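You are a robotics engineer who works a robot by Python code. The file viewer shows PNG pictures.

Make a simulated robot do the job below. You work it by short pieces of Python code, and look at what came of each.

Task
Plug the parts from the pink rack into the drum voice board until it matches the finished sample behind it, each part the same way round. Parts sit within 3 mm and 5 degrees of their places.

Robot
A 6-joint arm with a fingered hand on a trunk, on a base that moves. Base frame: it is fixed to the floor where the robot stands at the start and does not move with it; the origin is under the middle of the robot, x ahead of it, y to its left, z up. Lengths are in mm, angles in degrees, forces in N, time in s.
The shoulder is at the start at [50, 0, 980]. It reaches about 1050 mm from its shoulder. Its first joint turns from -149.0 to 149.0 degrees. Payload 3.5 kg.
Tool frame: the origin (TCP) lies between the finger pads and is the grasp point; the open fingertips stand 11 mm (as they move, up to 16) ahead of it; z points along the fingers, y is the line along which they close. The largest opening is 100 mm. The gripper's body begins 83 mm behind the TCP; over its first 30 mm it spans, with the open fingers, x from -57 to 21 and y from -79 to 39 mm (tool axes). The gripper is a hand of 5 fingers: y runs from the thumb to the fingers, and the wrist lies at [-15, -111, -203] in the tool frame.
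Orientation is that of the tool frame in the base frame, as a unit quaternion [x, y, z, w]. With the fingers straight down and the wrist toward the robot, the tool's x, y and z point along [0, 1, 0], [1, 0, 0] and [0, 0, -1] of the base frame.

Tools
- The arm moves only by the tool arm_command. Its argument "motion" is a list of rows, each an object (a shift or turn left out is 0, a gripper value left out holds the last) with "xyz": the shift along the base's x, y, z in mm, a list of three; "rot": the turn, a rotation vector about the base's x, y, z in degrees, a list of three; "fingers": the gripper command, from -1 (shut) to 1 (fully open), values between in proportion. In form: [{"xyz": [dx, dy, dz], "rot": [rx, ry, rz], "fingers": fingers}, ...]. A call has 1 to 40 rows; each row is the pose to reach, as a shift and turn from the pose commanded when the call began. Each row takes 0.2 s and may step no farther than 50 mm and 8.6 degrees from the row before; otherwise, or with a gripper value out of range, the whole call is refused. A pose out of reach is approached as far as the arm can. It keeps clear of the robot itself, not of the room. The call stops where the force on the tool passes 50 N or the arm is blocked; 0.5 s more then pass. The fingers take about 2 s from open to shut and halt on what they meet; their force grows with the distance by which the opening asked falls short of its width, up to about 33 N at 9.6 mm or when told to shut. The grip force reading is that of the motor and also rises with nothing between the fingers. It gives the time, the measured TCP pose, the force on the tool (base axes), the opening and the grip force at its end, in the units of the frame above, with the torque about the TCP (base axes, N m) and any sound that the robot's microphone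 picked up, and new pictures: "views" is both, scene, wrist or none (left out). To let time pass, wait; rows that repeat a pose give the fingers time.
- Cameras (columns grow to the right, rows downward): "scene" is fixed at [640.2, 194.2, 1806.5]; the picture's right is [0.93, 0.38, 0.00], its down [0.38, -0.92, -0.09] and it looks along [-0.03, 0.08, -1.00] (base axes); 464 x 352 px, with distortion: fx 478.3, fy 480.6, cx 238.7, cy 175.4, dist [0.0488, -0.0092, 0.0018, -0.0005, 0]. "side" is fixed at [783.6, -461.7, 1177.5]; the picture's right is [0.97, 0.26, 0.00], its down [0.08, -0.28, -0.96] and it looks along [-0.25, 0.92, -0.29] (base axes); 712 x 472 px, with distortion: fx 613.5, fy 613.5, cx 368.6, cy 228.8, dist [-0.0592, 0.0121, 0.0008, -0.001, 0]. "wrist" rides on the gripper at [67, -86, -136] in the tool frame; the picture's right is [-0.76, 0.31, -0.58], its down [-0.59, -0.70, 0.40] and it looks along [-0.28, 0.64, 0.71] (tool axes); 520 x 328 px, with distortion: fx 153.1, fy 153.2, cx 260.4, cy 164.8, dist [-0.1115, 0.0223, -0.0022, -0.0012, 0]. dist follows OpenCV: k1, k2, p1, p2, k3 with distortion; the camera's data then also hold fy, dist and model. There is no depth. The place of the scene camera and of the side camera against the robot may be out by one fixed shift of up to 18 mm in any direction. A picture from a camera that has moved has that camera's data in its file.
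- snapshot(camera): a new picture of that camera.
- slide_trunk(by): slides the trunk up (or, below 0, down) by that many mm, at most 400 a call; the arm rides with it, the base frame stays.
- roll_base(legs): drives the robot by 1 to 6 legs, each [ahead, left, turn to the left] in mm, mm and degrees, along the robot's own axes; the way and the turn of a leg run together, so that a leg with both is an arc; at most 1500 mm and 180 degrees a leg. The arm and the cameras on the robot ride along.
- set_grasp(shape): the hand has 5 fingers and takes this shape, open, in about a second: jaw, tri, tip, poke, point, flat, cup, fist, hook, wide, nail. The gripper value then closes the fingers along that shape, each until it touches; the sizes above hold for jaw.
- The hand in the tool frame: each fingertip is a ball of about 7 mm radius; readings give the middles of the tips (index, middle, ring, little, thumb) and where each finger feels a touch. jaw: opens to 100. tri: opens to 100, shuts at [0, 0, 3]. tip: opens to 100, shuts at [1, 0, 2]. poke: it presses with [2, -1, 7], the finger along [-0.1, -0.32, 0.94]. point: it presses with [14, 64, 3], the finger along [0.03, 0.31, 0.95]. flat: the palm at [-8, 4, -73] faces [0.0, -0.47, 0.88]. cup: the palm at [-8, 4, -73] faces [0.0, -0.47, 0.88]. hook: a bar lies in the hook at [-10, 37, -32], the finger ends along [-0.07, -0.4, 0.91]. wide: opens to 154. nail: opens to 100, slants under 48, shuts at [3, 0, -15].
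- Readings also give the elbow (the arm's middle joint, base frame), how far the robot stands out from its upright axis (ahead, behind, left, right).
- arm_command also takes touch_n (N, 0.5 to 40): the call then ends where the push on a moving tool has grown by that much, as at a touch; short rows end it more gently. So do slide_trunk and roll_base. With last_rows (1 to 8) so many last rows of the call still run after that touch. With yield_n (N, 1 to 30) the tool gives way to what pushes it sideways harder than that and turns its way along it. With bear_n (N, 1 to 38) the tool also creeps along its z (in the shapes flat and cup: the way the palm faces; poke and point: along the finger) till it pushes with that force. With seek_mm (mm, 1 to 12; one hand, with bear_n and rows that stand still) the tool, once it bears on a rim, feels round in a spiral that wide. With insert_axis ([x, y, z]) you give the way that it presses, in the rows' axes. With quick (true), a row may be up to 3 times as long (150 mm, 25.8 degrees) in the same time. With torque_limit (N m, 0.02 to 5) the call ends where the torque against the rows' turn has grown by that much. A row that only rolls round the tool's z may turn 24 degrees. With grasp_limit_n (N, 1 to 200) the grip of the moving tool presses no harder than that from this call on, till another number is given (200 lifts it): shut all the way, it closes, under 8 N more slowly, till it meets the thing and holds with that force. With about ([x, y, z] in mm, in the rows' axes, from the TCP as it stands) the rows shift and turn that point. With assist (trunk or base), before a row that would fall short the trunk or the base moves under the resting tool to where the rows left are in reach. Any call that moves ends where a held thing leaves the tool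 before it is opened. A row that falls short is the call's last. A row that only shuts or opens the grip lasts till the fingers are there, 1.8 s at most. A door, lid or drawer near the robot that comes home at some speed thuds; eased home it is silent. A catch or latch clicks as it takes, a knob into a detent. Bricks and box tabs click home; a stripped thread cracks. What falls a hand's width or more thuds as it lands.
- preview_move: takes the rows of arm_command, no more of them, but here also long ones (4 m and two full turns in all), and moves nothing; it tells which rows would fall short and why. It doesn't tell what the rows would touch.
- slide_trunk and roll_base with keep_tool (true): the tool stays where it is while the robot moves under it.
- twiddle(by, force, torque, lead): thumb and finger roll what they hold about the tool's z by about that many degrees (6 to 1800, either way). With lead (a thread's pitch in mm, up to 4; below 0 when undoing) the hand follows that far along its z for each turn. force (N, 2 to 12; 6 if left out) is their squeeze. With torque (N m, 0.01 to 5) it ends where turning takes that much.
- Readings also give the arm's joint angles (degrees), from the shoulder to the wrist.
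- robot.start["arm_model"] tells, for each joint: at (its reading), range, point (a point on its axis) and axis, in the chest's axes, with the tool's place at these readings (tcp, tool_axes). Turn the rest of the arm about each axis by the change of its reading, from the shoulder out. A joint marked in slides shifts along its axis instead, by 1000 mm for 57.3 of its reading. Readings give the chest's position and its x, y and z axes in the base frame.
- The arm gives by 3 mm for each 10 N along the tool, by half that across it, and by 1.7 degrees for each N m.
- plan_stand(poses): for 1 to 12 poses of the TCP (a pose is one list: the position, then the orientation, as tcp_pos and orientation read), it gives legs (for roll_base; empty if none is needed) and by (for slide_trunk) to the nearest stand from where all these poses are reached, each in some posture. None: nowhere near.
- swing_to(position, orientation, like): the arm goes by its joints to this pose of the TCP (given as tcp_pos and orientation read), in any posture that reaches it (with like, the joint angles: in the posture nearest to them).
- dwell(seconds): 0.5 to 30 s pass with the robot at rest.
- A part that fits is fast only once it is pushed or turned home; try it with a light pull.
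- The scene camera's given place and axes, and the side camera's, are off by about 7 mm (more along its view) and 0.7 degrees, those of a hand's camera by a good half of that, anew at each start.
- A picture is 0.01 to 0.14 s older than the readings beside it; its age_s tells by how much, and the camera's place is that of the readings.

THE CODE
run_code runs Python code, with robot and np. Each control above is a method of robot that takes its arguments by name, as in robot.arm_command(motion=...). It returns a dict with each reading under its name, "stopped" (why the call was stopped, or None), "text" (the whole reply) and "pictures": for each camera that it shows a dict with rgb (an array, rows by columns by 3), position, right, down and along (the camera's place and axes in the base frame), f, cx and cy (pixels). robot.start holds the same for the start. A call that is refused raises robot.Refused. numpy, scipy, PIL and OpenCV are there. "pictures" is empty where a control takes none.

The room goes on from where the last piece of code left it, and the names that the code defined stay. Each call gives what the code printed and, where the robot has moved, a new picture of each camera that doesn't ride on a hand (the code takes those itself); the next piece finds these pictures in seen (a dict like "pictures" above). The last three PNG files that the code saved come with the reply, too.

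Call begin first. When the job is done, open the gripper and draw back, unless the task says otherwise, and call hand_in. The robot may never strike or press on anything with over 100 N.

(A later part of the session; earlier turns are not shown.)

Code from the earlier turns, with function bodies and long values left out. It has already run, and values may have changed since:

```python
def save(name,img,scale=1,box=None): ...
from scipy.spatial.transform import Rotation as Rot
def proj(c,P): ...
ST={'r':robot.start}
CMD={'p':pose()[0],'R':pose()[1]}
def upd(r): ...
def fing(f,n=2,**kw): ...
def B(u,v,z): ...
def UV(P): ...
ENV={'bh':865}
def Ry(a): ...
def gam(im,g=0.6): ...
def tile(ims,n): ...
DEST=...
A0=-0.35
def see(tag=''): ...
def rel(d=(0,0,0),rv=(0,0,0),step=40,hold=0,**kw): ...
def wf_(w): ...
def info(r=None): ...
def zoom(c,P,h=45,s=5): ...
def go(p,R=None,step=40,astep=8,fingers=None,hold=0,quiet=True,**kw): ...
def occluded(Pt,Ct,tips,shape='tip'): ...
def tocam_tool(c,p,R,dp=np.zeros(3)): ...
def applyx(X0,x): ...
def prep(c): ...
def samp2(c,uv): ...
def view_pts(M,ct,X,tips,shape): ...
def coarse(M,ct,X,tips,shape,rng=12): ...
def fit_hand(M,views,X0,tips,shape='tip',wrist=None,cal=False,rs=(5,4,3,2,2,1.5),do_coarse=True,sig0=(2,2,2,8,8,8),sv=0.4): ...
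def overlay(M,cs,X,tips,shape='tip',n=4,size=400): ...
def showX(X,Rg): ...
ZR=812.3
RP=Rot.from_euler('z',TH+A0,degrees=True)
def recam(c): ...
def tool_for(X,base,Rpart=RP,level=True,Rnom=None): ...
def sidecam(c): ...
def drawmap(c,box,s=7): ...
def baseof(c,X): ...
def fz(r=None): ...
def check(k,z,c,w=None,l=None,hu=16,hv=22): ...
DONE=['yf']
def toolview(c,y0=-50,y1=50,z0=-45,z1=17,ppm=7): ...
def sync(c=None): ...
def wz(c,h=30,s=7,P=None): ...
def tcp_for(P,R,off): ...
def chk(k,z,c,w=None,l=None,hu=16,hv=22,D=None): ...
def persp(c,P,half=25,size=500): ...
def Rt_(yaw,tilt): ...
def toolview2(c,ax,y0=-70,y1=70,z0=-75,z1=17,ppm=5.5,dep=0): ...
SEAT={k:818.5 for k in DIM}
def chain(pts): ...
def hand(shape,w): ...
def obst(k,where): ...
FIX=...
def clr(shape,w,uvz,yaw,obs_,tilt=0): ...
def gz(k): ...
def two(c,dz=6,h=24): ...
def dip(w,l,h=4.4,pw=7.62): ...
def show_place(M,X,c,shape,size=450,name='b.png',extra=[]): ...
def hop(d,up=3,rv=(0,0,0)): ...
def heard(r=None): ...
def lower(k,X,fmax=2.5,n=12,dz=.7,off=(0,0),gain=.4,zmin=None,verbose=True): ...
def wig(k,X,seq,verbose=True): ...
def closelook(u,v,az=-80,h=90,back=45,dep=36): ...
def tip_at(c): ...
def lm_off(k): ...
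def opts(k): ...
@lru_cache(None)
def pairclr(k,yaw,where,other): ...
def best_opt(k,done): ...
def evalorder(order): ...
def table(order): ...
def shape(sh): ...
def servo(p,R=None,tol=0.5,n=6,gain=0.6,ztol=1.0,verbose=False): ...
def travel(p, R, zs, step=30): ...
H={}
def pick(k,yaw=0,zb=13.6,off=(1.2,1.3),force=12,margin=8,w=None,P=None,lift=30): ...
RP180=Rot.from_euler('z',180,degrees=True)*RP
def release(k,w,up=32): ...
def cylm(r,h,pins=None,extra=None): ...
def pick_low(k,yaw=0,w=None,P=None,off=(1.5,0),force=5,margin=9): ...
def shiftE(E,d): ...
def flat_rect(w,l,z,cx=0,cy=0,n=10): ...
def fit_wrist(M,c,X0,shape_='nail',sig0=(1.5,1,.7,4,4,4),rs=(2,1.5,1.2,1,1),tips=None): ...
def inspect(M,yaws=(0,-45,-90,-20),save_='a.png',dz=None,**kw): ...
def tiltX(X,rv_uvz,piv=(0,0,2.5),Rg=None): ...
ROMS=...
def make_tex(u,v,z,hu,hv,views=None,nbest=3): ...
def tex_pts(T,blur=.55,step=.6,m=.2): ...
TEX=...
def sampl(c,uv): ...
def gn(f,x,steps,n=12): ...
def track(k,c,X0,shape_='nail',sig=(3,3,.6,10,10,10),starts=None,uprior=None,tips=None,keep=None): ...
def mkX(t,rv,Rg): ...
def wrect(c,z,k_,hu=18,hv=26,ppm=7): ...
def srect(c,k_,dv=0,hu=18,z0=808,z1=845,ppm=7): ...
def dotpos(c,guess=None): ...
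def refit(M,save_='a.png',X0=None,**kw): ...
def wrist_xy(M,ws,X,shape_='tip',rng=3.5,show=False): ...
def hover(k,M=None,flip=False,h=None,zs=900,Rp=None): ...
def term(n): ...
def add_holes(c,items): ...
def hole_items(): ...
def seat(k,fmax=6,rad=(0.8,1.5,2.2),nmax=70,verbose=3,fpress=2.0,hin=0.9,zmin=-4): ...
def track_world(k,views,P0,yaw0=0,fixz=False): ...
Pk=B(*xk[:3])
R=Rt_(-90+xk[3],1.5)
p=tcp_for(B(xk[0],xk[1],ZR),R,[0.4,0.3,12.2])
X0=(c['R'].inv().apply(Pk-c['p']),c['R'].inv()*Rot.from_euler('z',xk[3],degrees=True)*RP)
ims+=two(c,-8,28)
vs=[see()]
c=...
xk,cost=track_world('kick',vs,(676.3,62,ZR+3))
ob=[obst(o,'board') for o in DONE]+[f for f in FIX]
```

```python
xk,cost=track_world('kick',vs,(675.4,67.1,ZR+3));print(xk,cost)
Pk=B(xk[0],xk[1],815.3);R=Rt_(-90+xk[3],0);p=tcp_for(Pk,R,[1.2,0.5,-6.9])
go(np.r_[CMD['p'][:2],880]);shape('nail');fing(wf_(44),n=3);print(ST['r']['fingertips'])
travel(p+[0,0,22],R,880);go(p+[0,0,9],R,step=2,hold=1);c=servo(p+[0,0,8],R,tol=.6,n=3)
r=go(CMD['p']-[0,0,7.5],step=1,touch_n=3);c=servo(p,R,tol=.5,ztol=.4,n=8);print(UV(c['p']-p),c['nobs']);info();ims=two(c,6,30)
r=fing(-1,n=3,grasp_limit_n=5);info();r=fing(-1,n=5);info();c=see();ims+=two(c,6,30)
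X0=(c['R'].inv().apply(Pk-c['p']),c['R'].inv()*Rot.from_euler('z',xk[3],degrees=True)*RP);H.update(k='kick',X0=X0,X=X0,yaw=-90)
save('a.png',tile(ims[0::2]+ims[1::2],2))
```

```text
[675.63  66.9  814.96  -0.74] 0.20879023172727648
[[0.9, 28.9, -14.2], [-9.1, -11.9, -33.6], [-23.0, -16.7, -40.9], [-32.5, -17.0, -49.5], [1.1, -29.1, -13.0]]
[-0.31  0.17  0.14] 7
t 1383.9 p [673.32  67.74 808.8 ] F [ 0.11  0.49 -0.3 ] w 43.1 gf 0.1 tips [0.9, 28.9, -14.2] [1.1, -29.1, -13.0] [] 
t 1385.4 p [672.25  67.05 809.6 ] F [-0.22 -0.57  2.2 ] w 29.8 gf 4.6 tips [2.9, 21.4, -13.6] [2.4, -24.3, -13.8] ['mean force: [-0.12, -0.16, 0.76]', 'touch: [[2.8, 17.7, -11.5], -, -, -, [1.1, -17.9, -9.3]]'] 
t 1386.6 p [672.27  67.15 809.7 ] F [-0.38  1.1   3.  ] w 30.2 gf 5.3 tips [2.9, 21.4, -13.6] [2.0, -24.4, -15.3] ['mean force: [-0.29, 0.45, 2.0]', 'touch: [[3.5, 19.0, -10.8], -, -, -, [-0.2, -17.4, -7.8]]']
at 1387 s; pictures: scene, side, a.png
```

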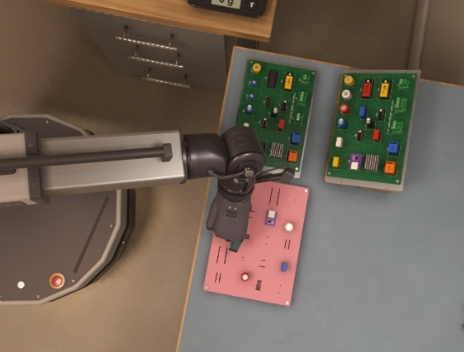

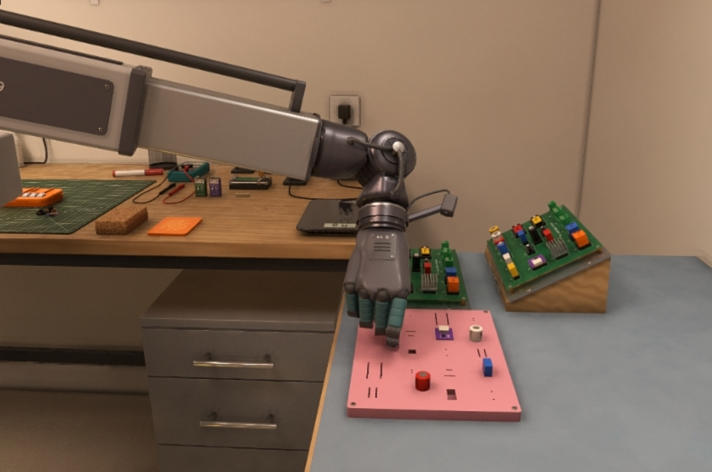

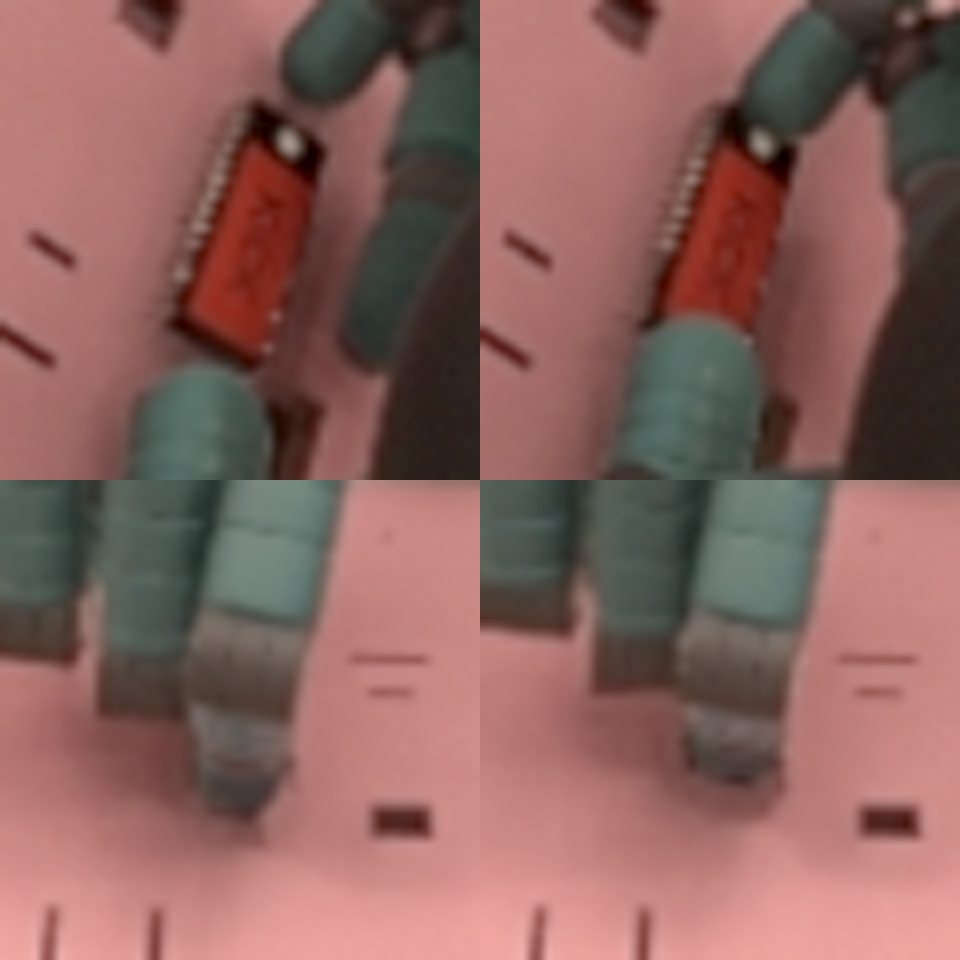

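```python
for i in range(6):
    r=rel([0,0,1.0],hold=3);c=see();print(UV(c['p']),fz(),r['gripper_width'],r.get('touch'),r['fingertips'][0])
    if r['stopped'] or r['gripper_width']<24: break
ims=two(c,6,30)
upd(robot.dwell(seconds=5));info();c=see();ims+=two(c,6,30)
save('a.png',tile(ims[0::2]+ims[1::2],2))
```

```text
[673.75  67.52 809.62] [0.2  0.47 1.39] 30.1 [[2.9, 18.8, -9.8], None, None, None, [0.8, -18.0, -8.9]] [2.9, 21.4, -13.6]
[674.5  67.9 811.5] [-0.5   0.36  1.58] 29.5 [[0.1, 20.3, -7.5], None, None, None, [-1.3, -15.6, -8.5]] [3.0, 21.0, -14.1]
[674.39  67.71 811.38] [0.45 0.5  0.93] 28.5 [[-0.7, 20.7, -6.7], None, None, None, [-0.9, -16.2, -8.0]] [1.8, 20.7, -14.3]
[674.12  67.87 813.24] [ 0.15  0.14 -0.07] 28.5 [[-1.7, 19.4, -7.3], None, None, None, [-1.0, -16.8, -8.3]] [1.8, 20.7, -14.3]
[673.94  67.5  813.72] [-0.04 -0.25 -0.17] 28.5 [[-3.0, 20.5, -7.7], None, None, None, [-0.7, -15.7, -7.3]] [1.8, 20.7, -14.3]
[673.79  67.55 814.56] [-0.41 -0.04 -0.2 ] 28.5 [[-1.7, 20.2, -7.4], None, None, None, [-1.2, -15.4, -8.1]] [1.8, 20.7, -14.3]
t 1397.0 p [673.97  67.91 814.9 ] F [-0.65 -0.17  0.4 ] w 28.5 gf 5.5 tips [3.3, 21.2, -13.9] [1.8, -22.6, -15.6] ['mean force: [-0.04, 0.02, -0.07]', 'touch: [[-1.4, 20.7, -7.6], -, -, -, [-0.2, -17.1, -8.3]]']
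at 1397 s; pictures: scene, side, a.png
```

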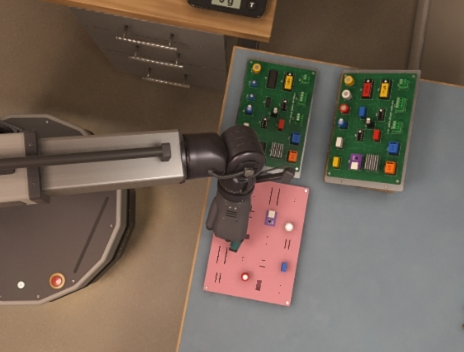

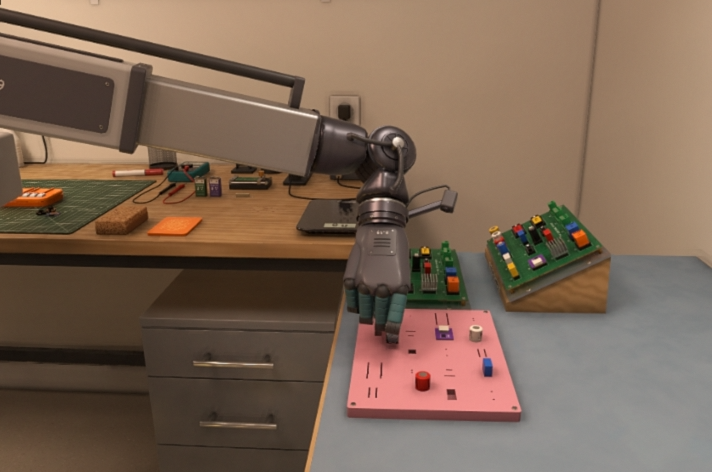

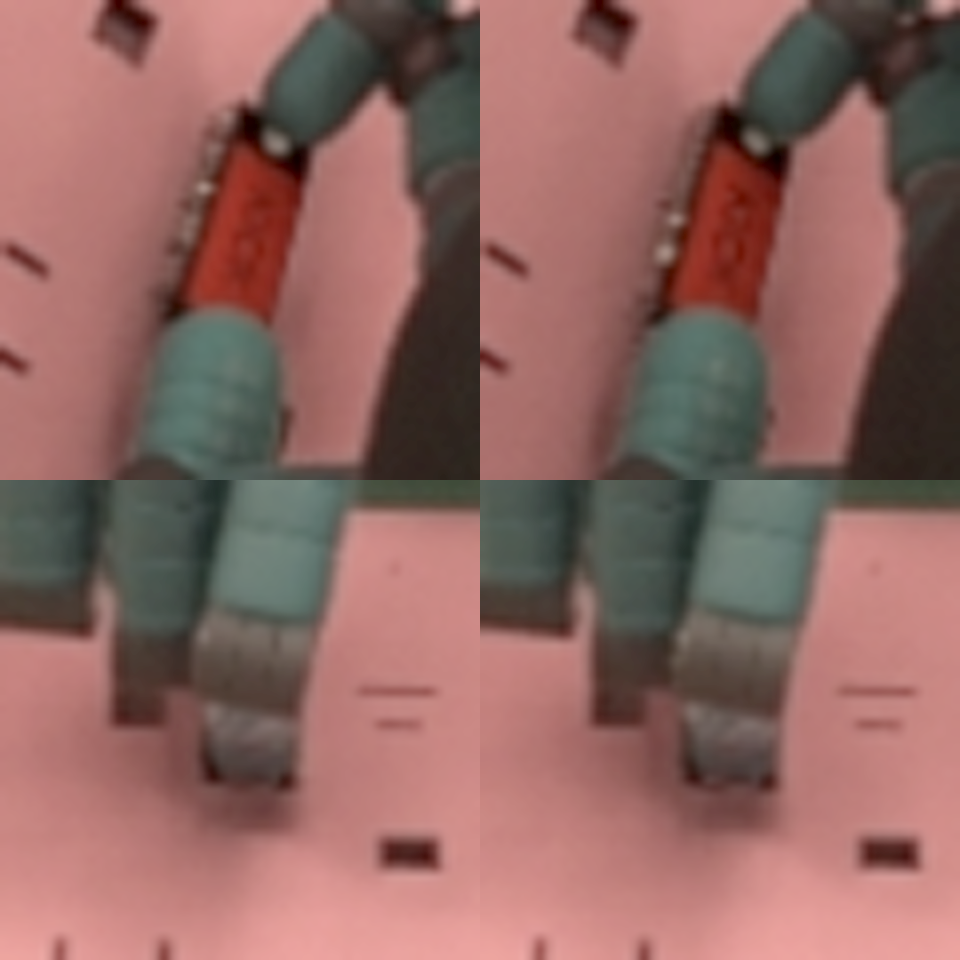

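```python
rel([0,0,10],step=2,hold=1);go(CMD['p'],Ry(A0),astep=5,hold=2);info();c=see();save('c.png',np.hstack(two(c,6,30)))
t_=ST['r'].get('touch');assert t_ and t_[0] and t_[4] and ST['r']['gripper_width']>26
H['X0']=(np.array([1.3,1.8,-4.8]),H['X0'][1])
X=inspect(ROMS);info()
save('b.png',tile([gam(zoom(c,c['p']+c['R'].apply(X[0]),80,4),.7)[160:480] for c in H['vs']],2))
```

```text
t 1402.6 p [672.72  68.28 824.2 ] F [-0.14 -0.17 -0.4 ] w 28.5 gf 4.9 tips [3.3, 21.2, -13.9] [1.8, -22.6, -15.6] ['mean force: [-0.1, 0.68, 0.12]', 'touch: [[-2.4, 20.8, -7.6], -, -, -, [-1.2, -15.6, -7.9]]'] 
base in tool [ 1.3  1.8 -4.8] tilt (u,v,z as held upright) [0.09 0.02 0.1 ]
base in tool [ 0.28  1.53 -2.21] tilt (u,v,z as held upright) [1.24 7.59 2.86]
sd [0.28 0.26 0.21 0.19 0.43 0.13] view shifts 0.3878618153279952
t 1415.4 p [ 672.78 -407.48 1142.5 ] F [-0.55 -0.19 -0.4 ] w 28.3 gf 5.5 tips [3.3, 21.2, -13.9] [1.8, -22.6, -15.6] ['mean force: [0.46, 0.4, -0.23]', 'touch: [[-2.9, 20.1, -6.6], -, -, -, [-0.9, -16.5, -8.2]]']
at 1415 s; pictures: scene, side, c.png, a.png, b.png
```

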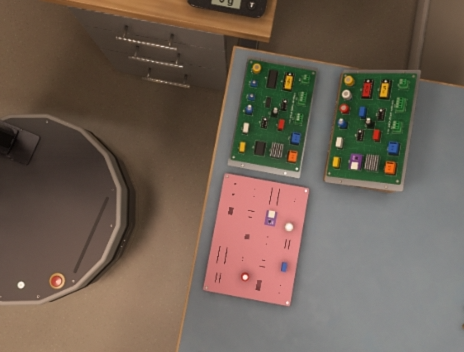

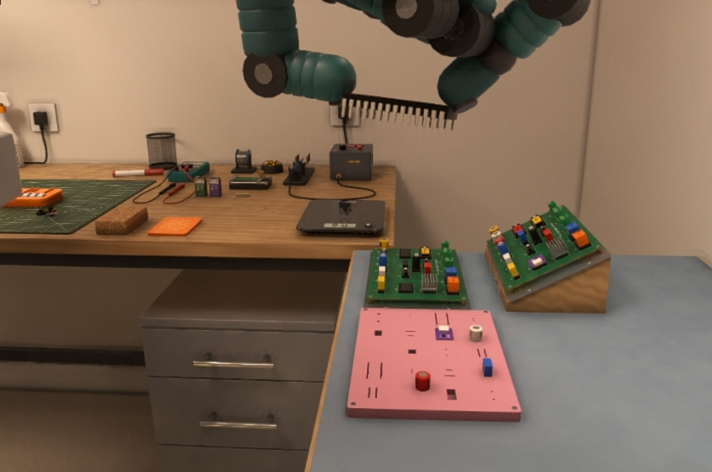

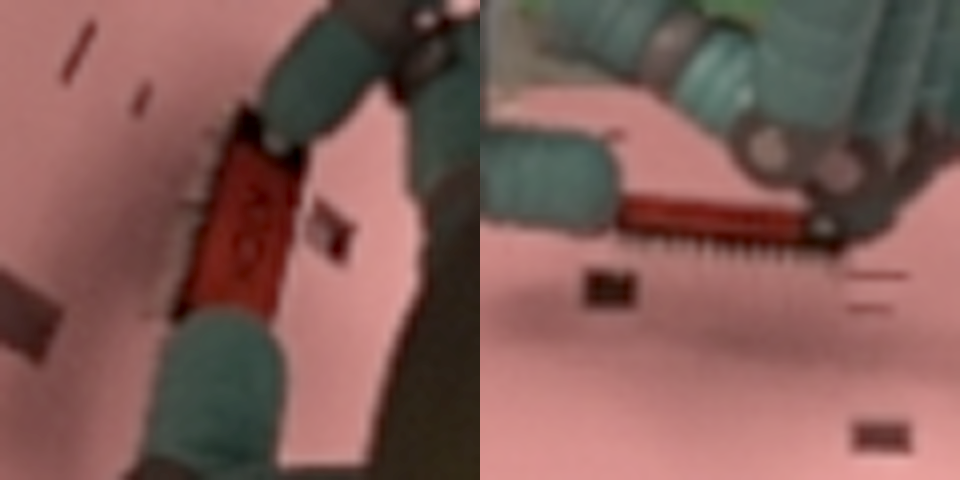

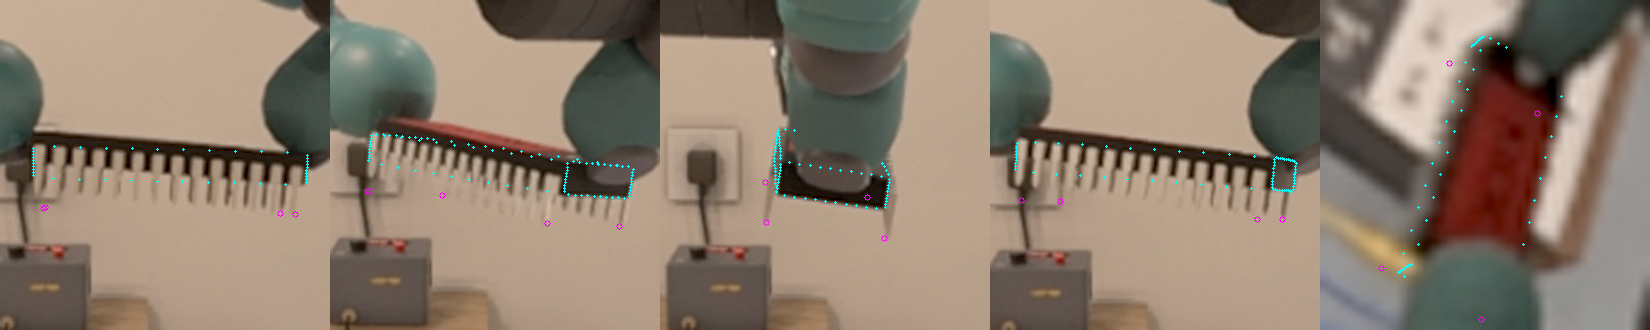

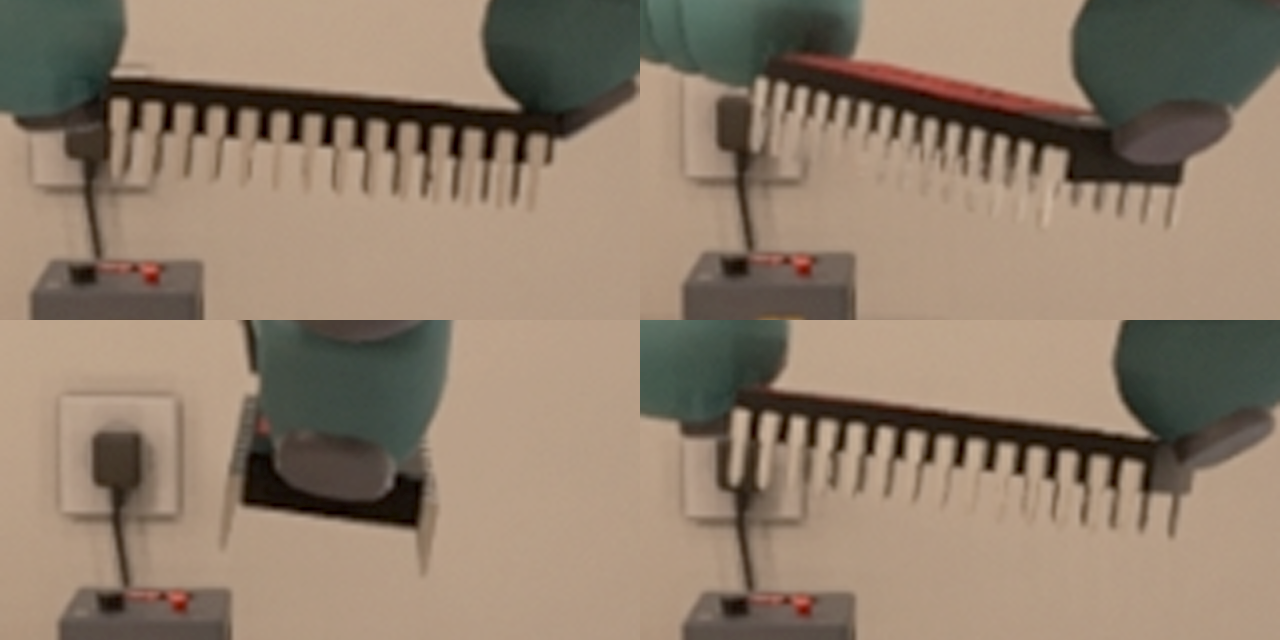

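```python
Xi=tiltX((X[0]+[0,0,-1.1],X[1]),(3.3,0,-1.5));X=refit(ROMS,X0=Xi,do_coarse=False,rs=(2.5,2,2,1.5,1.5))
Rg=Ry(A0-90)
for v_ in H['vs']:
    Xn,cost,sd=track('kick',v_['w'],H['X'],sig=(2,2,.3,2,2,3));print(round(cost,2),end=' ');showX(Xn,Rg)
```

```text
base in tool [ 1.3  1.8 -4.8] tilt (u,v,z as held upright) [0.09 0.02 0.1 ]
base in tool [ 0.98  1.4  -3.26] tilt (u,v,z as held upright) [ 4.77  6.69 -0.55]
sd [0.28 0.26 0.2  0.12 0.29 0.22] view shifts 0.7133757128481741
0.45 base in tool [ 1.99  2.65 -3.79] tilt (u,v,z as held upright) [ 7.56 -6.28 -2.07]
0.32 base in tool [ 1.48  2.27 -4.09] tilt (u,v,z as held upright) [ 6.91  2.09 -1.58]
0.28 base in tool [ 1.11  2.32 -4.1 ] tilt (u,v,z as held upright) [ 7.29  3.95 -0.6 ]
0.4 base in tool [ 1.61  2.71 -3.72] tilt (u,v,z as held upright) [ 9.98 -1.25 -2.85]
at 1415 s; pictures: a.png
```

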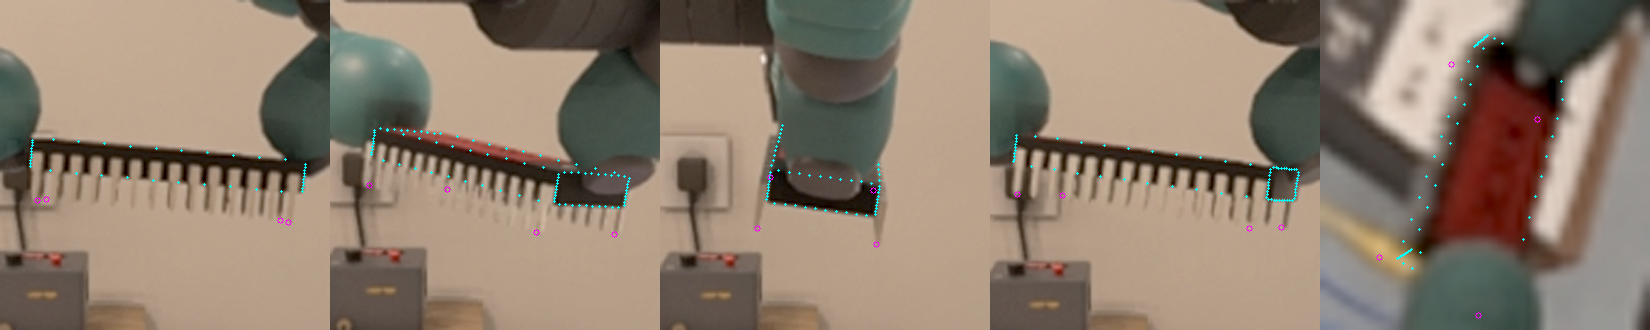

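```python
def clrR(shape_,w,p,R,obs_):
    S=hand(shape_,w);P=UV(R.apply(S[:,:3])+p);best=(99,'')
    for u,v,zt,ww,ll,rd,nm in obs_:
        if rd: dh=np.maximum(np.hypot(P[:,0]-u,P[:,1]-v)-ww/2,0)
        else: dh=np.hypot(np.maximum(abs(P[:,0]-u)-ww/2,0),np.maximum(abs(P[:,1]-v)-ll/2,0))
        d=(np.hypot(dh,np.maximum(P[:,2]-zt,0))-S[:,3]).min()
        if d<best[0]: best=(round(float(d),1),nm)
    return best
k='kick';H['X']=(np.array([1.2,2.2,-4.2]),X[1]);XK=H['X']
Rp=Rot.from_rotvec(B(-3,0,0),degrees=True)*RP180
p,R=tool_for(XK,B(*DEST[k],SEAT[k]+1),Rp);print(UV(p),UV((R*Ry(A0+90).inv()).as_rotvec(degrees=True)),clrR('nail',36,p,R,ob),clrR('nail',36,p,R,[(*DEST['bf'],818.5,9,21,False,'bfsock')]))
c=hover(k,None,h=7.5,Rp=Rp);info()
Xn,cost,sd=track('kick',c,XK,sig=(2,2,.3,2,2,3));print(round(cost,2),end=' ');showX(Xn,Rg)
show_place(ROMS,XK,c,'nail',500)
```

```text
[695.4  369.63 815.12] [1.77 6.7  0.37] (6.5, 'kc') (1.8, 'bfsock')
hover [-0.67  0.12  8.04] 12 F [ 0.21 -0.55  0.46]
t 1429.6 p [694.21 369.75 821.3 ] F [ 0.46 -0.71  0.9 ] w 28.1 gf 5.1 tips [3.3, 21.2, -13.9] [3.3, -22.4, -15.2] ['mean force: [0.32, -0.49, 0.46]', 'touch: [[-2.4, 20.2, -7.6], -, -, -, [-0.4, -15.8, -6.9]]'] 
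0.22 base in tool [ 1.4   1.94 -4.36] tilt (u,v,z as held upright) [ 5.46  8.73 -1.79]
at 1430 s; pictures: scene, side, b.png
```

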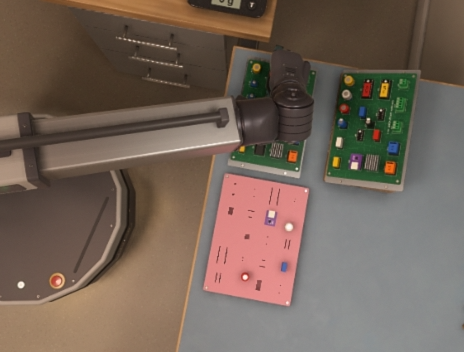

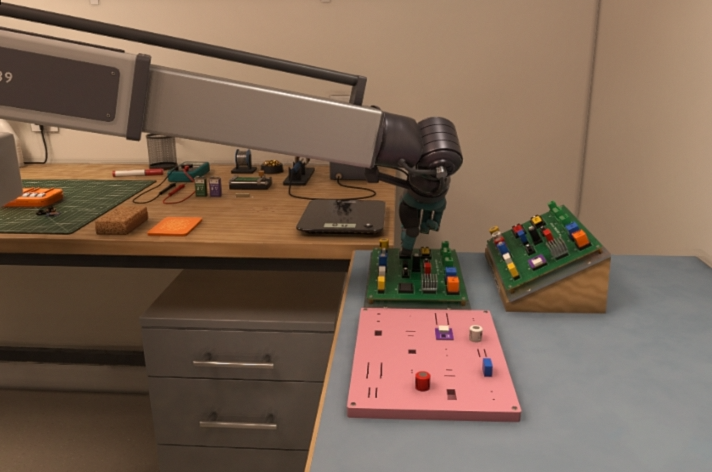

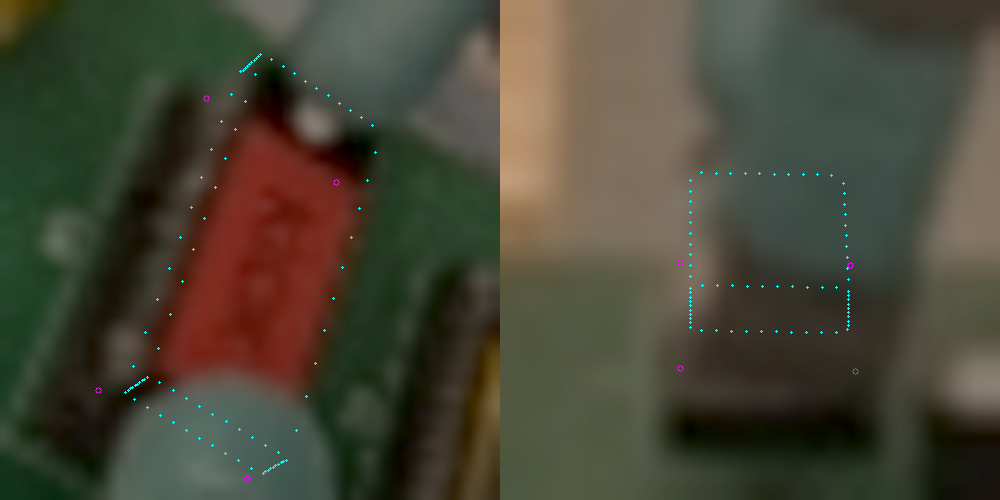

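```python
XK=tiltX((np.array([1.3,2.1,-4.3]),XK[1]),(0,.7,-.6));H['X']=XK
p,R=tool_for(XK,B(*DEST[k],SEAT[k]+6.3),Rp);sync(c);go(p,R,hold=2);c=servo(p,R,tol=.4,n=8,gain=.5)
c,why=lower(k,XK,fmax=1.8,n=14,dz=.6);print(why);info()
Xn,cost,sd=track('kick',c,XK,sig=(2,2,.3,3,3,3));print(round(cost,2),end=' ');showX(Xn,Rg)
save('a.png',np.hstack([wrect(c,SEAT[k],k),wrect(c,SEAT[k]+4.5,k),srect(c,k,-18)]))
```

```text
[0.06 0.13 6.09] F [ 0.28 -0.2   0.12] w 28.1
   [-0.1   0.01  5.68] F [ 0.21 -0.11 -0.18] w 28.2
   [-0.28  0.    5.18] F [-0.04 -0.13 -0.03] w 28.2
   [-0.33 -0.07  4.67] F [-0.05 -0.01 -0.39] w 28.2
   [ 0.14 -0.02  3.93] F [-0.4  -0.01  0.03] w 28.2
   [-0.01 -0.03  3.35] F [ 0.13 -0.07  0.  ] w 28.2
   [0.35 0.01 2.79] F [0.12 0.   0.67] w 28.2
   [0.65 0.15 2.91] F [-0.57 -0.16  2.22] w 28.5
force
t 1438.4 p [695.56 369.35 816.2 ] F [-0.66 -0.68  3.2 ] w 28.5 gf 5.2 tips [3.3, 21.2, -13.9] [2.1, -22.1, -14.4] ['mean force: [-0.52, -0.28, 2.22]', 'touch: [[-1.3, 20.4, -6.8], -, -, -, [-0.7, -15.6, -7.4]]'] 
0.24 base in tool [ 0.95  2.22 -4.42] tilt (u,v,z as held upright) [ 5.56  9.78 -1.05]
Traceback (most recent call last):
  File "code98", line 6, in <module>
    save('a.png',np.hstack([wrect(c,SEAT[k],k),wrect(c,SEAT[k]+4.5,k),srect(c,k,-18)]))
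                 ~~~~~~~~~^^^^^^^^^^^^^^^^^^^^^^^^^^^^^^^^^^^^^^^^^^^^^^^^^^^^^^^^^^^^
ValueError: all the input array dimensions except for the concatenation axis must match exactly, but along dimension 0, the array at index 0 has size 364 and the array at index 2 has size 259
at 1438 s; pictures: scene, side
```

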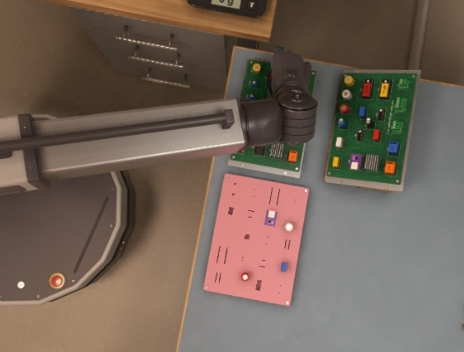

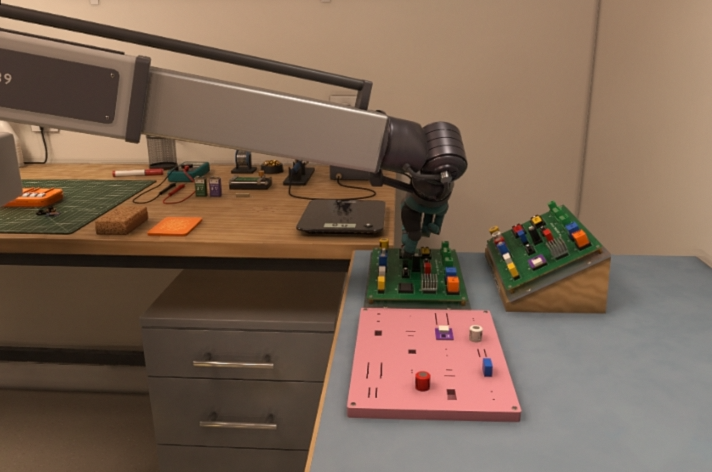

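```python
c,why=wig(k,XK,[(-.5,0),(-1,0),(-1.5,0),(-1.9,0),(-1,0),(-.6,-.7),(-.6,0),(-.6,.7),(0,.5),(.6,0),(0,0)]);info()
Xn,cost,sd=track('kick',c,XK,sig=(2,2,.3,3,3,3));print(round(cost,2),end=' ');showX(Xn,Rg)
save('a.png',np.hstack([wrect(c,SEAT[k],k),wrect(c,SEAT[k]+7,k)]))
```

```text
[-0.5  0.   0. ] [0.65 0.22 2.9 ] F [-0.34 -0.16  3.1 ] 28.5
[-1.  0.  0.] [-0.29 -0.04  2.48] F [ 0.43  0.03 -0.05] 28.4
[-1.5  0.   0. ] [-0.3  -0.03  2.27] F [0.31 0.25 0.74] 28.5
[-1.9  0.   0. ] [-0.71 -0.24  2.47] F [2.65 0.37 1.4 ] 28.6
[-1.  0.  0.] [-0.57 -0.23  2.4 ] F [1.45 0.44 1.12] 28.6
[-0.6 -0.7  0. ] [-0.57 -0.24  2.4 ] F [1.27 0.67 1.05] 28.6
[-0.6  0.   0. ] [-0.57 -0.21  2.37] F [1.39 0.48 1.2 ] 28.6
[-0.6  0.7  0. ] [-0.1   0.64  2.41] F [-0.12 -0.98  0.76] 28.5
[0.  0.5 0. ] [0.7  0.89 3.18] F [-0.79 -0.22  2.63] 28.9
[0.6 0.  0. ] [0.67 0.24 3.06] F [-0.09  0.78  3.17] 29.0
[0. 0. 0.] [0.63 0.04 3.12] F [-0.55  0.15  3.52] 29.0
t 1448.3 p [696.18 368.91 817.4 ] F [0.48 0.82 4.1 ] w 29.0 gf 4.7 tips [2.7, 22.1, -14.5] [2.1, -22.1, -14.4] ['mean force: [-0.57, 0.03, 3.52]', 'touch: [[-1.4, 21.3, -9.0], -, -, -, [-1.4, -15.7, -7.5]]'] 
0.26 base in tool [ 0.76  2.68 -4.32] tilt (u,v,z as held upright) [ 7.31 10.42 -1.55]
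at 1448 s; pictures: scene, side, a.png
```

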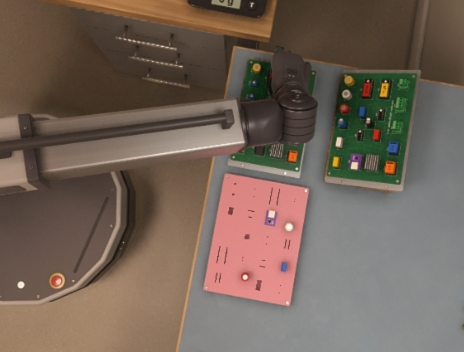

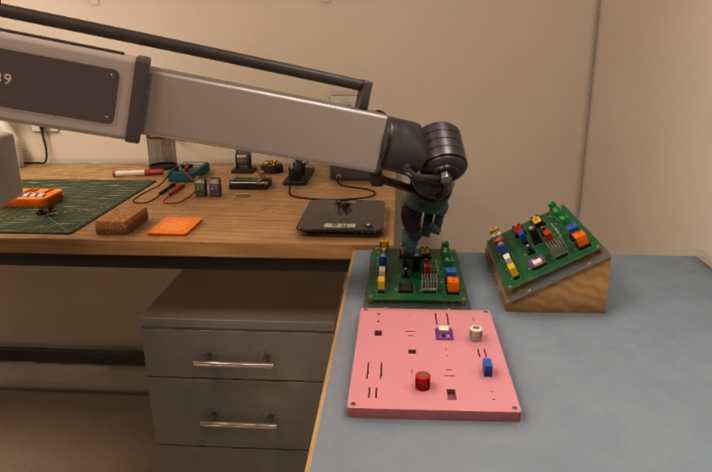

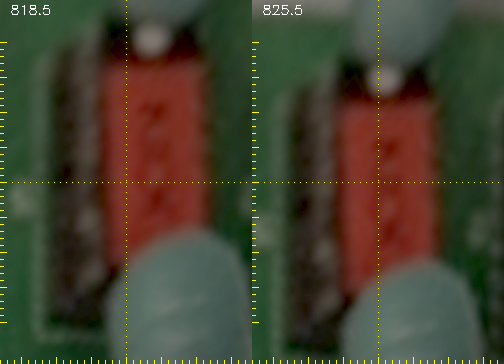

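```python
rel(B(-.8,0,0),hold=3);c=see();print(baseof(c,XK)-[*DEST[k],SEAT[k]],fz())
for i in range(10):
    b=baseof(c,XK)-[*DEST[k],SEAT[k]];F=fz()
    d=np.r_[np.clip((np.array([-.25,0])-b[:2])*.35+F[:2]*.15,-.5,.5),-.6 if F[2]<2.5 else 0]
    r=rel(B(*d),hold=3);c=see();print(baseof(c,XK)-[*DEST[k],SEAT[k]],fz(),r['gripper_width'])
    if heard() or r['stopped'] or fz()[2]>4.5: break
info();save('a.png',np.hstack([wrect(c,SEAT[k],k),wrect(c,SEAT[k]+4.6,k)]))
```

```text
[-0.21 -0.13  1.94] [0.64 0.6  1.35]
[-0.22 -0.14  1.96] [0.71 0.24 1.11] 29.0
[0.13 0.06 1.85] [-0.64 -0.18  3.59] 28.9
[-0.06 -0.02  1.54] [0.01 0.51 2.59] 28.9
[-0.12  0.07  0.87] [0.12 0.98 1.56] 28.7
[-0.15  0.13  0.56] [0.04 0.39 2.7 ] 28.7
[-0.32 -0.02  0.22] [0.07 0.5  2.05] 28.6
[-0.21 -0.01  0.11] [0.51 0.25 1.64] 28.4
[-0.07  0.89 -0.1 ] [ 0.72 -0.73  3.27] 28.5
[ 0.03  0.05 -0.32] [0.42 0.24 2.93] 28.7
[ 0.04 -0.04 -0.37] [0.63 0.02 2.95] 28.7
t 1458.5 p [694.91 369.19 813.1 ] F [ 1.93 -0.52  3.5 ] w 28.7 gf 5.1 tips [2.4, 20.5, -15.3] [2.7, -22.0, -15.0] ['mean force: [0.61, 0.15, 2.95]', 'touch: [[-1.3, 18.8, -8.2], -, -, -, [4.4, -15.6, -10.6]]']
at 1459 s; pictures: scene, side, a.png
```

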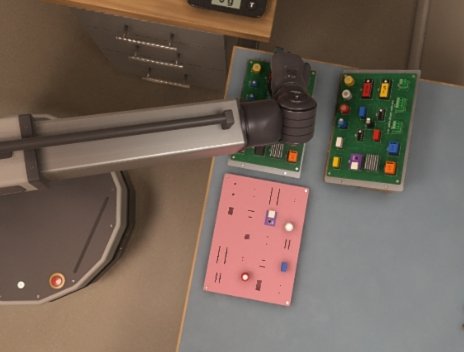

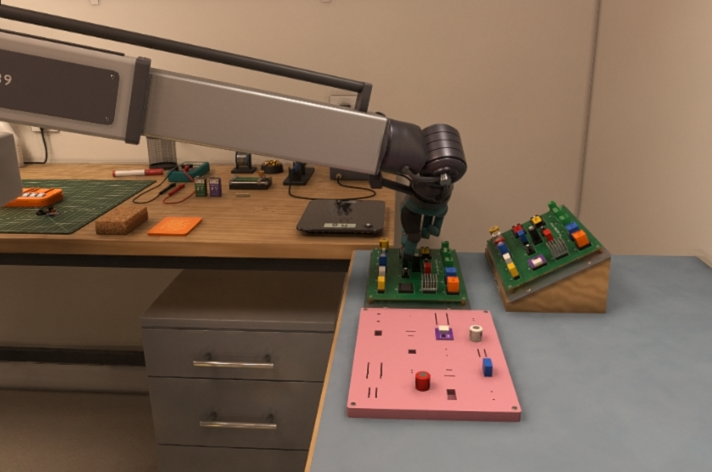

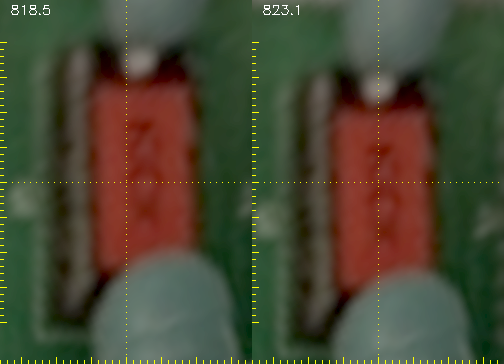

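```python
c,why=wig(k,XK,[(0,.7,0),(0,1.4,0),(0,2,-.3),(-.7,1.6,-.3),(.7,1.6,-.5),(0,1.4,-.8)]);info()
save('a.png',np.hstack([wrect(c,SEAT[k],k),wrect(c,SEAT[k]+4.6,k)]))
```

```text
[0.  0.7 0. ] [0.16 0.55 0.02] F [ 0.83 -0.78  4.01] 28.8
[0.  1.4 0. ] [ 0.03  0.86 -0.09] F [ 3.15 -1.35  5.65] 29.1
[ 0.   2.  -0.3] [-0.03  0.88 -0.1 ] F [ 2.81 -1.77  6.21] 29.1
[-0.7  1.6 -0.3] [ 0.    0.87 -0.07] F [ 3.17 -1.63  6.07] 29.1
[ 0.7  1.6 -0.5] [ 0.06  1.11 -0.01] F [ 1.44 -2.39  6.46] 28.9
[ 0.   1.4 -0.8] [0.06 1.13 0.  ] F [ 1.63 -2.27  6.14] 28.8
t 1463.9 p [694.43 371.23 813.7 ] F [ 1.2  -2.51  6.6 ] w 28.8 gf 4.0 tips [3.6, 21.1, -14.9] [2.7, -22.0, -15.0] ['mean force: [2.07, -1.88, 6.14]', 'touch: [[0.1, 20.0, -7.8], -, -, -, [3.6, -16.2, -8.7]]']
at 1464 s; pictures: scene, side, a.png
```

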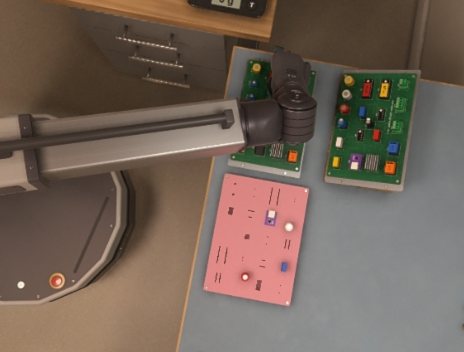

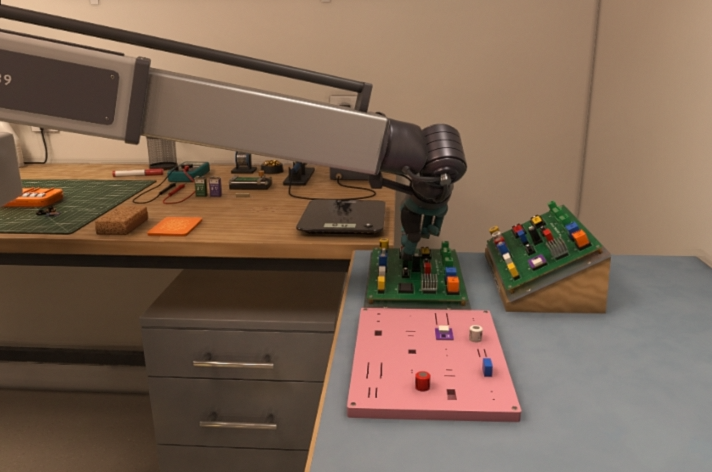

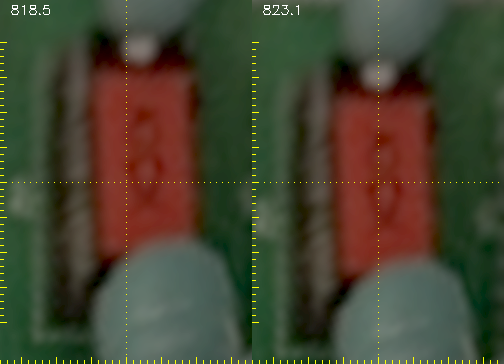

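```python
rel(B(0,-1.0,1.3),hold=3);print(fz());rel(B(0,0,.6),hold=3);print(fz())
fing(wf_(42),n=3);info();rel([0,0,12],step=2,touch_n=4);rel([0,0,50],step=8);fing(wf_(10),n=2)
go(B(700,260,930),Ry(A0),step=30,astep=7);ENV['bh']=842
go(B(705,290,880),Ry(A0),hold=2);v0=see()
go(B(700,270,930),Ry(A0))
c1=closelook(DEST[k][0]-5,DEST[k][1],az=-70,h=102,back=40,dep=37)
c2=closelook(*DEST[k],az=-15,h=108,back=85,dep=28)
vs=[v0,c1,c2]
for c in vs: prep(c);print(c['nobs'],end=' ')
save('a.png',tile([persp(c1,B(*DEST[k],821),28,500),persp(c2,B(*DEST[k],821),28,500)],2))
save('b.png',np.hstack([chk(k,z,c,13.8,36,D=DEST) for c in(c1,c2) for z in(818.5,823.1,826.1)]))
```

```text
[ 2.35 -0.81  4.55]
[ 0.71 -0.47  4.24]
t 1468.5 p [694.49 369.58 815.  ] F [-0.04 -0.2  -0.2 ] w 41.4 gf 0.0 tips [1.8, 28.8, -12.5] [1.0, -28.2, -13.9] ['mean force: [0.32, 0.06, 0.51]'] 
19 16 10
at 1485 s; pictures: scene, side, a.png, b.png
```

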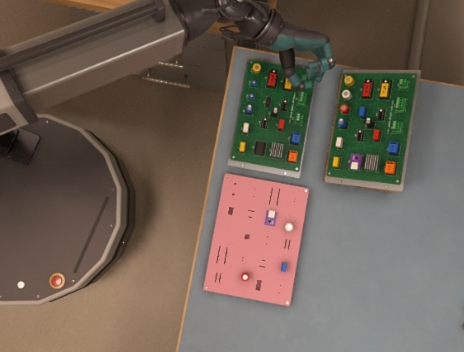

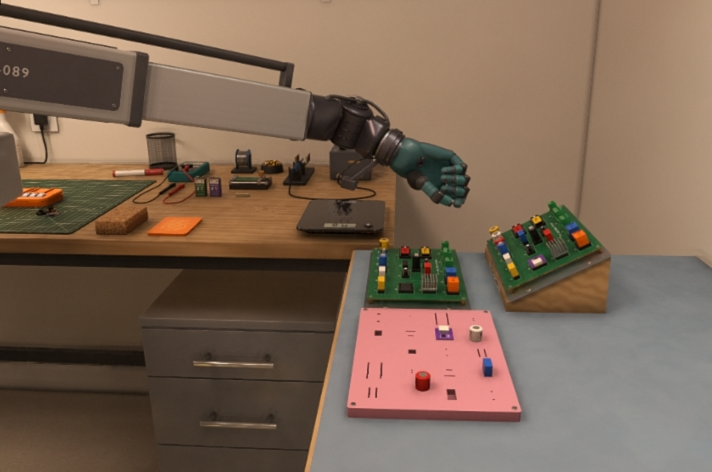

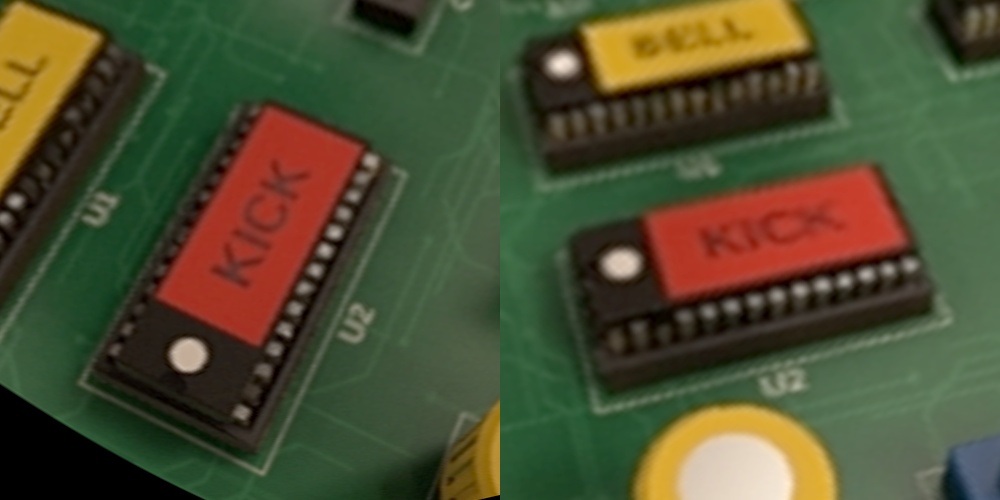

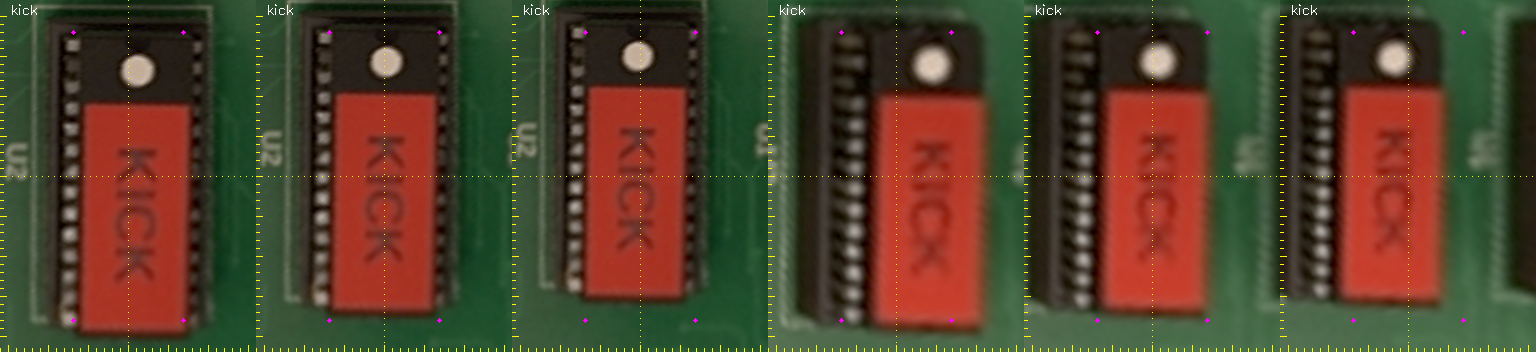

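```python
def press(k,ztop,dv=0,du=0,yaw=0,tilt=8,fmax=6,zs=905):
    R=Rt_(yaw,tilt)
    if ST['r']['shape']!='point':
        go(np.r_[CMD['p'][:2],max(CMD['p'][2],930)],step=15);go(B(660,260,950),R,step=30,astep=7);shape('point')
    tipc=np.array([13.4,63.0,-3.5]);T=B(DEST[k][0]+du,DEST[k][1]+dv,ztop+5.8);p=T-R.apply(tipc)
    travel(p+[0,0,22],R,max(zs-40,p[2]+22));go(p+[0,0,6],R,step=4,hold=1)
    for i in range(2):
        c=see();tipc=.5*tipc+.5*np.array(ST['r']['fingertips'][0]);e=T+[0,0,4]-(c['p']+c['R'].apply(tipc));rel(e*.8,hold=2)
    snapd=False
    for i in range(16):
        r=rel([0,0,-.8],hold=3);snapd|=bool(heard())
        if fz()[2]>(4 if snapd else fmax) or r['stopped']: break
    c=see();print(k,'tip',tip_at(c)-[*DEST[k],ztop+5.8],'F',fz(),'touch',r.get('touch'),'snap' if snapd else 'no sound')
    rel([0,0,8],step=2);rel([0,0,25],step=8);return snapd
if press('kick',823.1): DONE.append('kick')
```

```text
>> heard: snap
kick tip [0.27 0.75 0.12] F [-0.43 -0.71  4.38] touch [[14.0, 64.3, 1.0], None, None, None, None] snap
at 1506 s; pictures: scene, side
```

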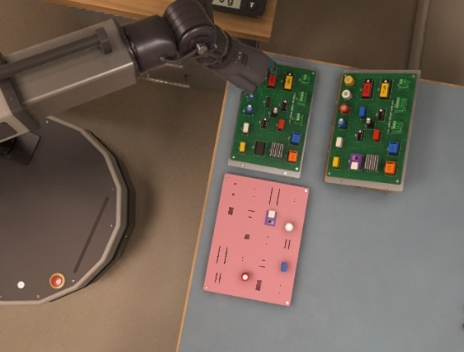

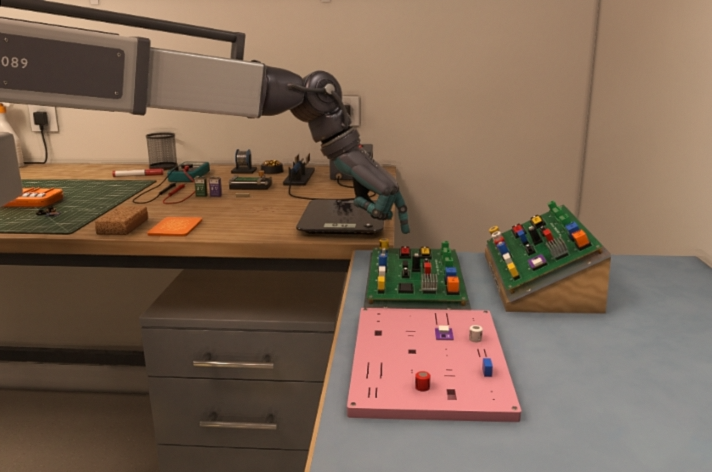

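```python
k='dac';go(np.r_[CMD['p'][:2],900],step=15);go(B(700,100,920),Ry(A0),step=30);shape('nail')
travel(B(730,-10,880),Ry(A0),900);c=see();add_holes(c,hole_items());save('c.png',np.hstack([chk('dac',813.9,c,22,30.4),chk('dac',817.8,c,22,30.4)]))
pick_low(k,yaw=-90,off=(0.3,0.5),margin=9)
```

```text
hkc hkicka hkickb at [0.21 0.2  7.35] 3
down [0.13 0.08 0.06]
t 1530.4 p [739.09  86.57 807.2 ] F [ 0.91 -0.5   3.4 ] w 39.0 gf 0.1 tips [1.4, 26.4, -13.6] [1.3, -27.8, -13.9] ['mean force: [-0.39, -0.58, 2.66]', 'touch: [[5.0, 26.8, -6.8], -, -, -, -]'] 
t 1532.5 p [738.83  86.83 807.1 ] F [-0.83 -0.54  3.5 ] w 22.6 gf 5.1 tips [2.7, 18.2, -14.2] [2.6, -19.9, -14.7] ['mean force: [-0.46, -0.4, 2.99]', 'touch: [[-0.1, 17.2, -7.4], -, -, -, [-0.6, -14.2, -7.1]]'] 
shut [-0.05  0.18  0.11]
up [-0.01  0.61  1.12] [-0.07 -0.07  0.19] 21.7 [[-1.6, 17.0, -7.1], None, None, None, [0.4, -12.5, -7.4]]
up [-0.22  0.34  1.4 ] [-0.3  -0.14 -0.11] 21.7 [[-1.6, 17.2, -7.4], None, None, None, [-0.2, -12.9, -8.0]]
up [0.77 0.56 3.59] [ 0.17 -0.16  0.37] 21.7 [[-2.4, 17.1, -6.7], None, None, None, [0.1, -13.5, -8.3]]
up [-0.26  0.44  5.74] [0.01 0.06 0.21] 21.7 [[-1.3, 16.5, -7.1], None, None, None, [0.3, -13.4, -7.9]]
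at 1536 s; pictures: scene, side, c.png, a.png
```

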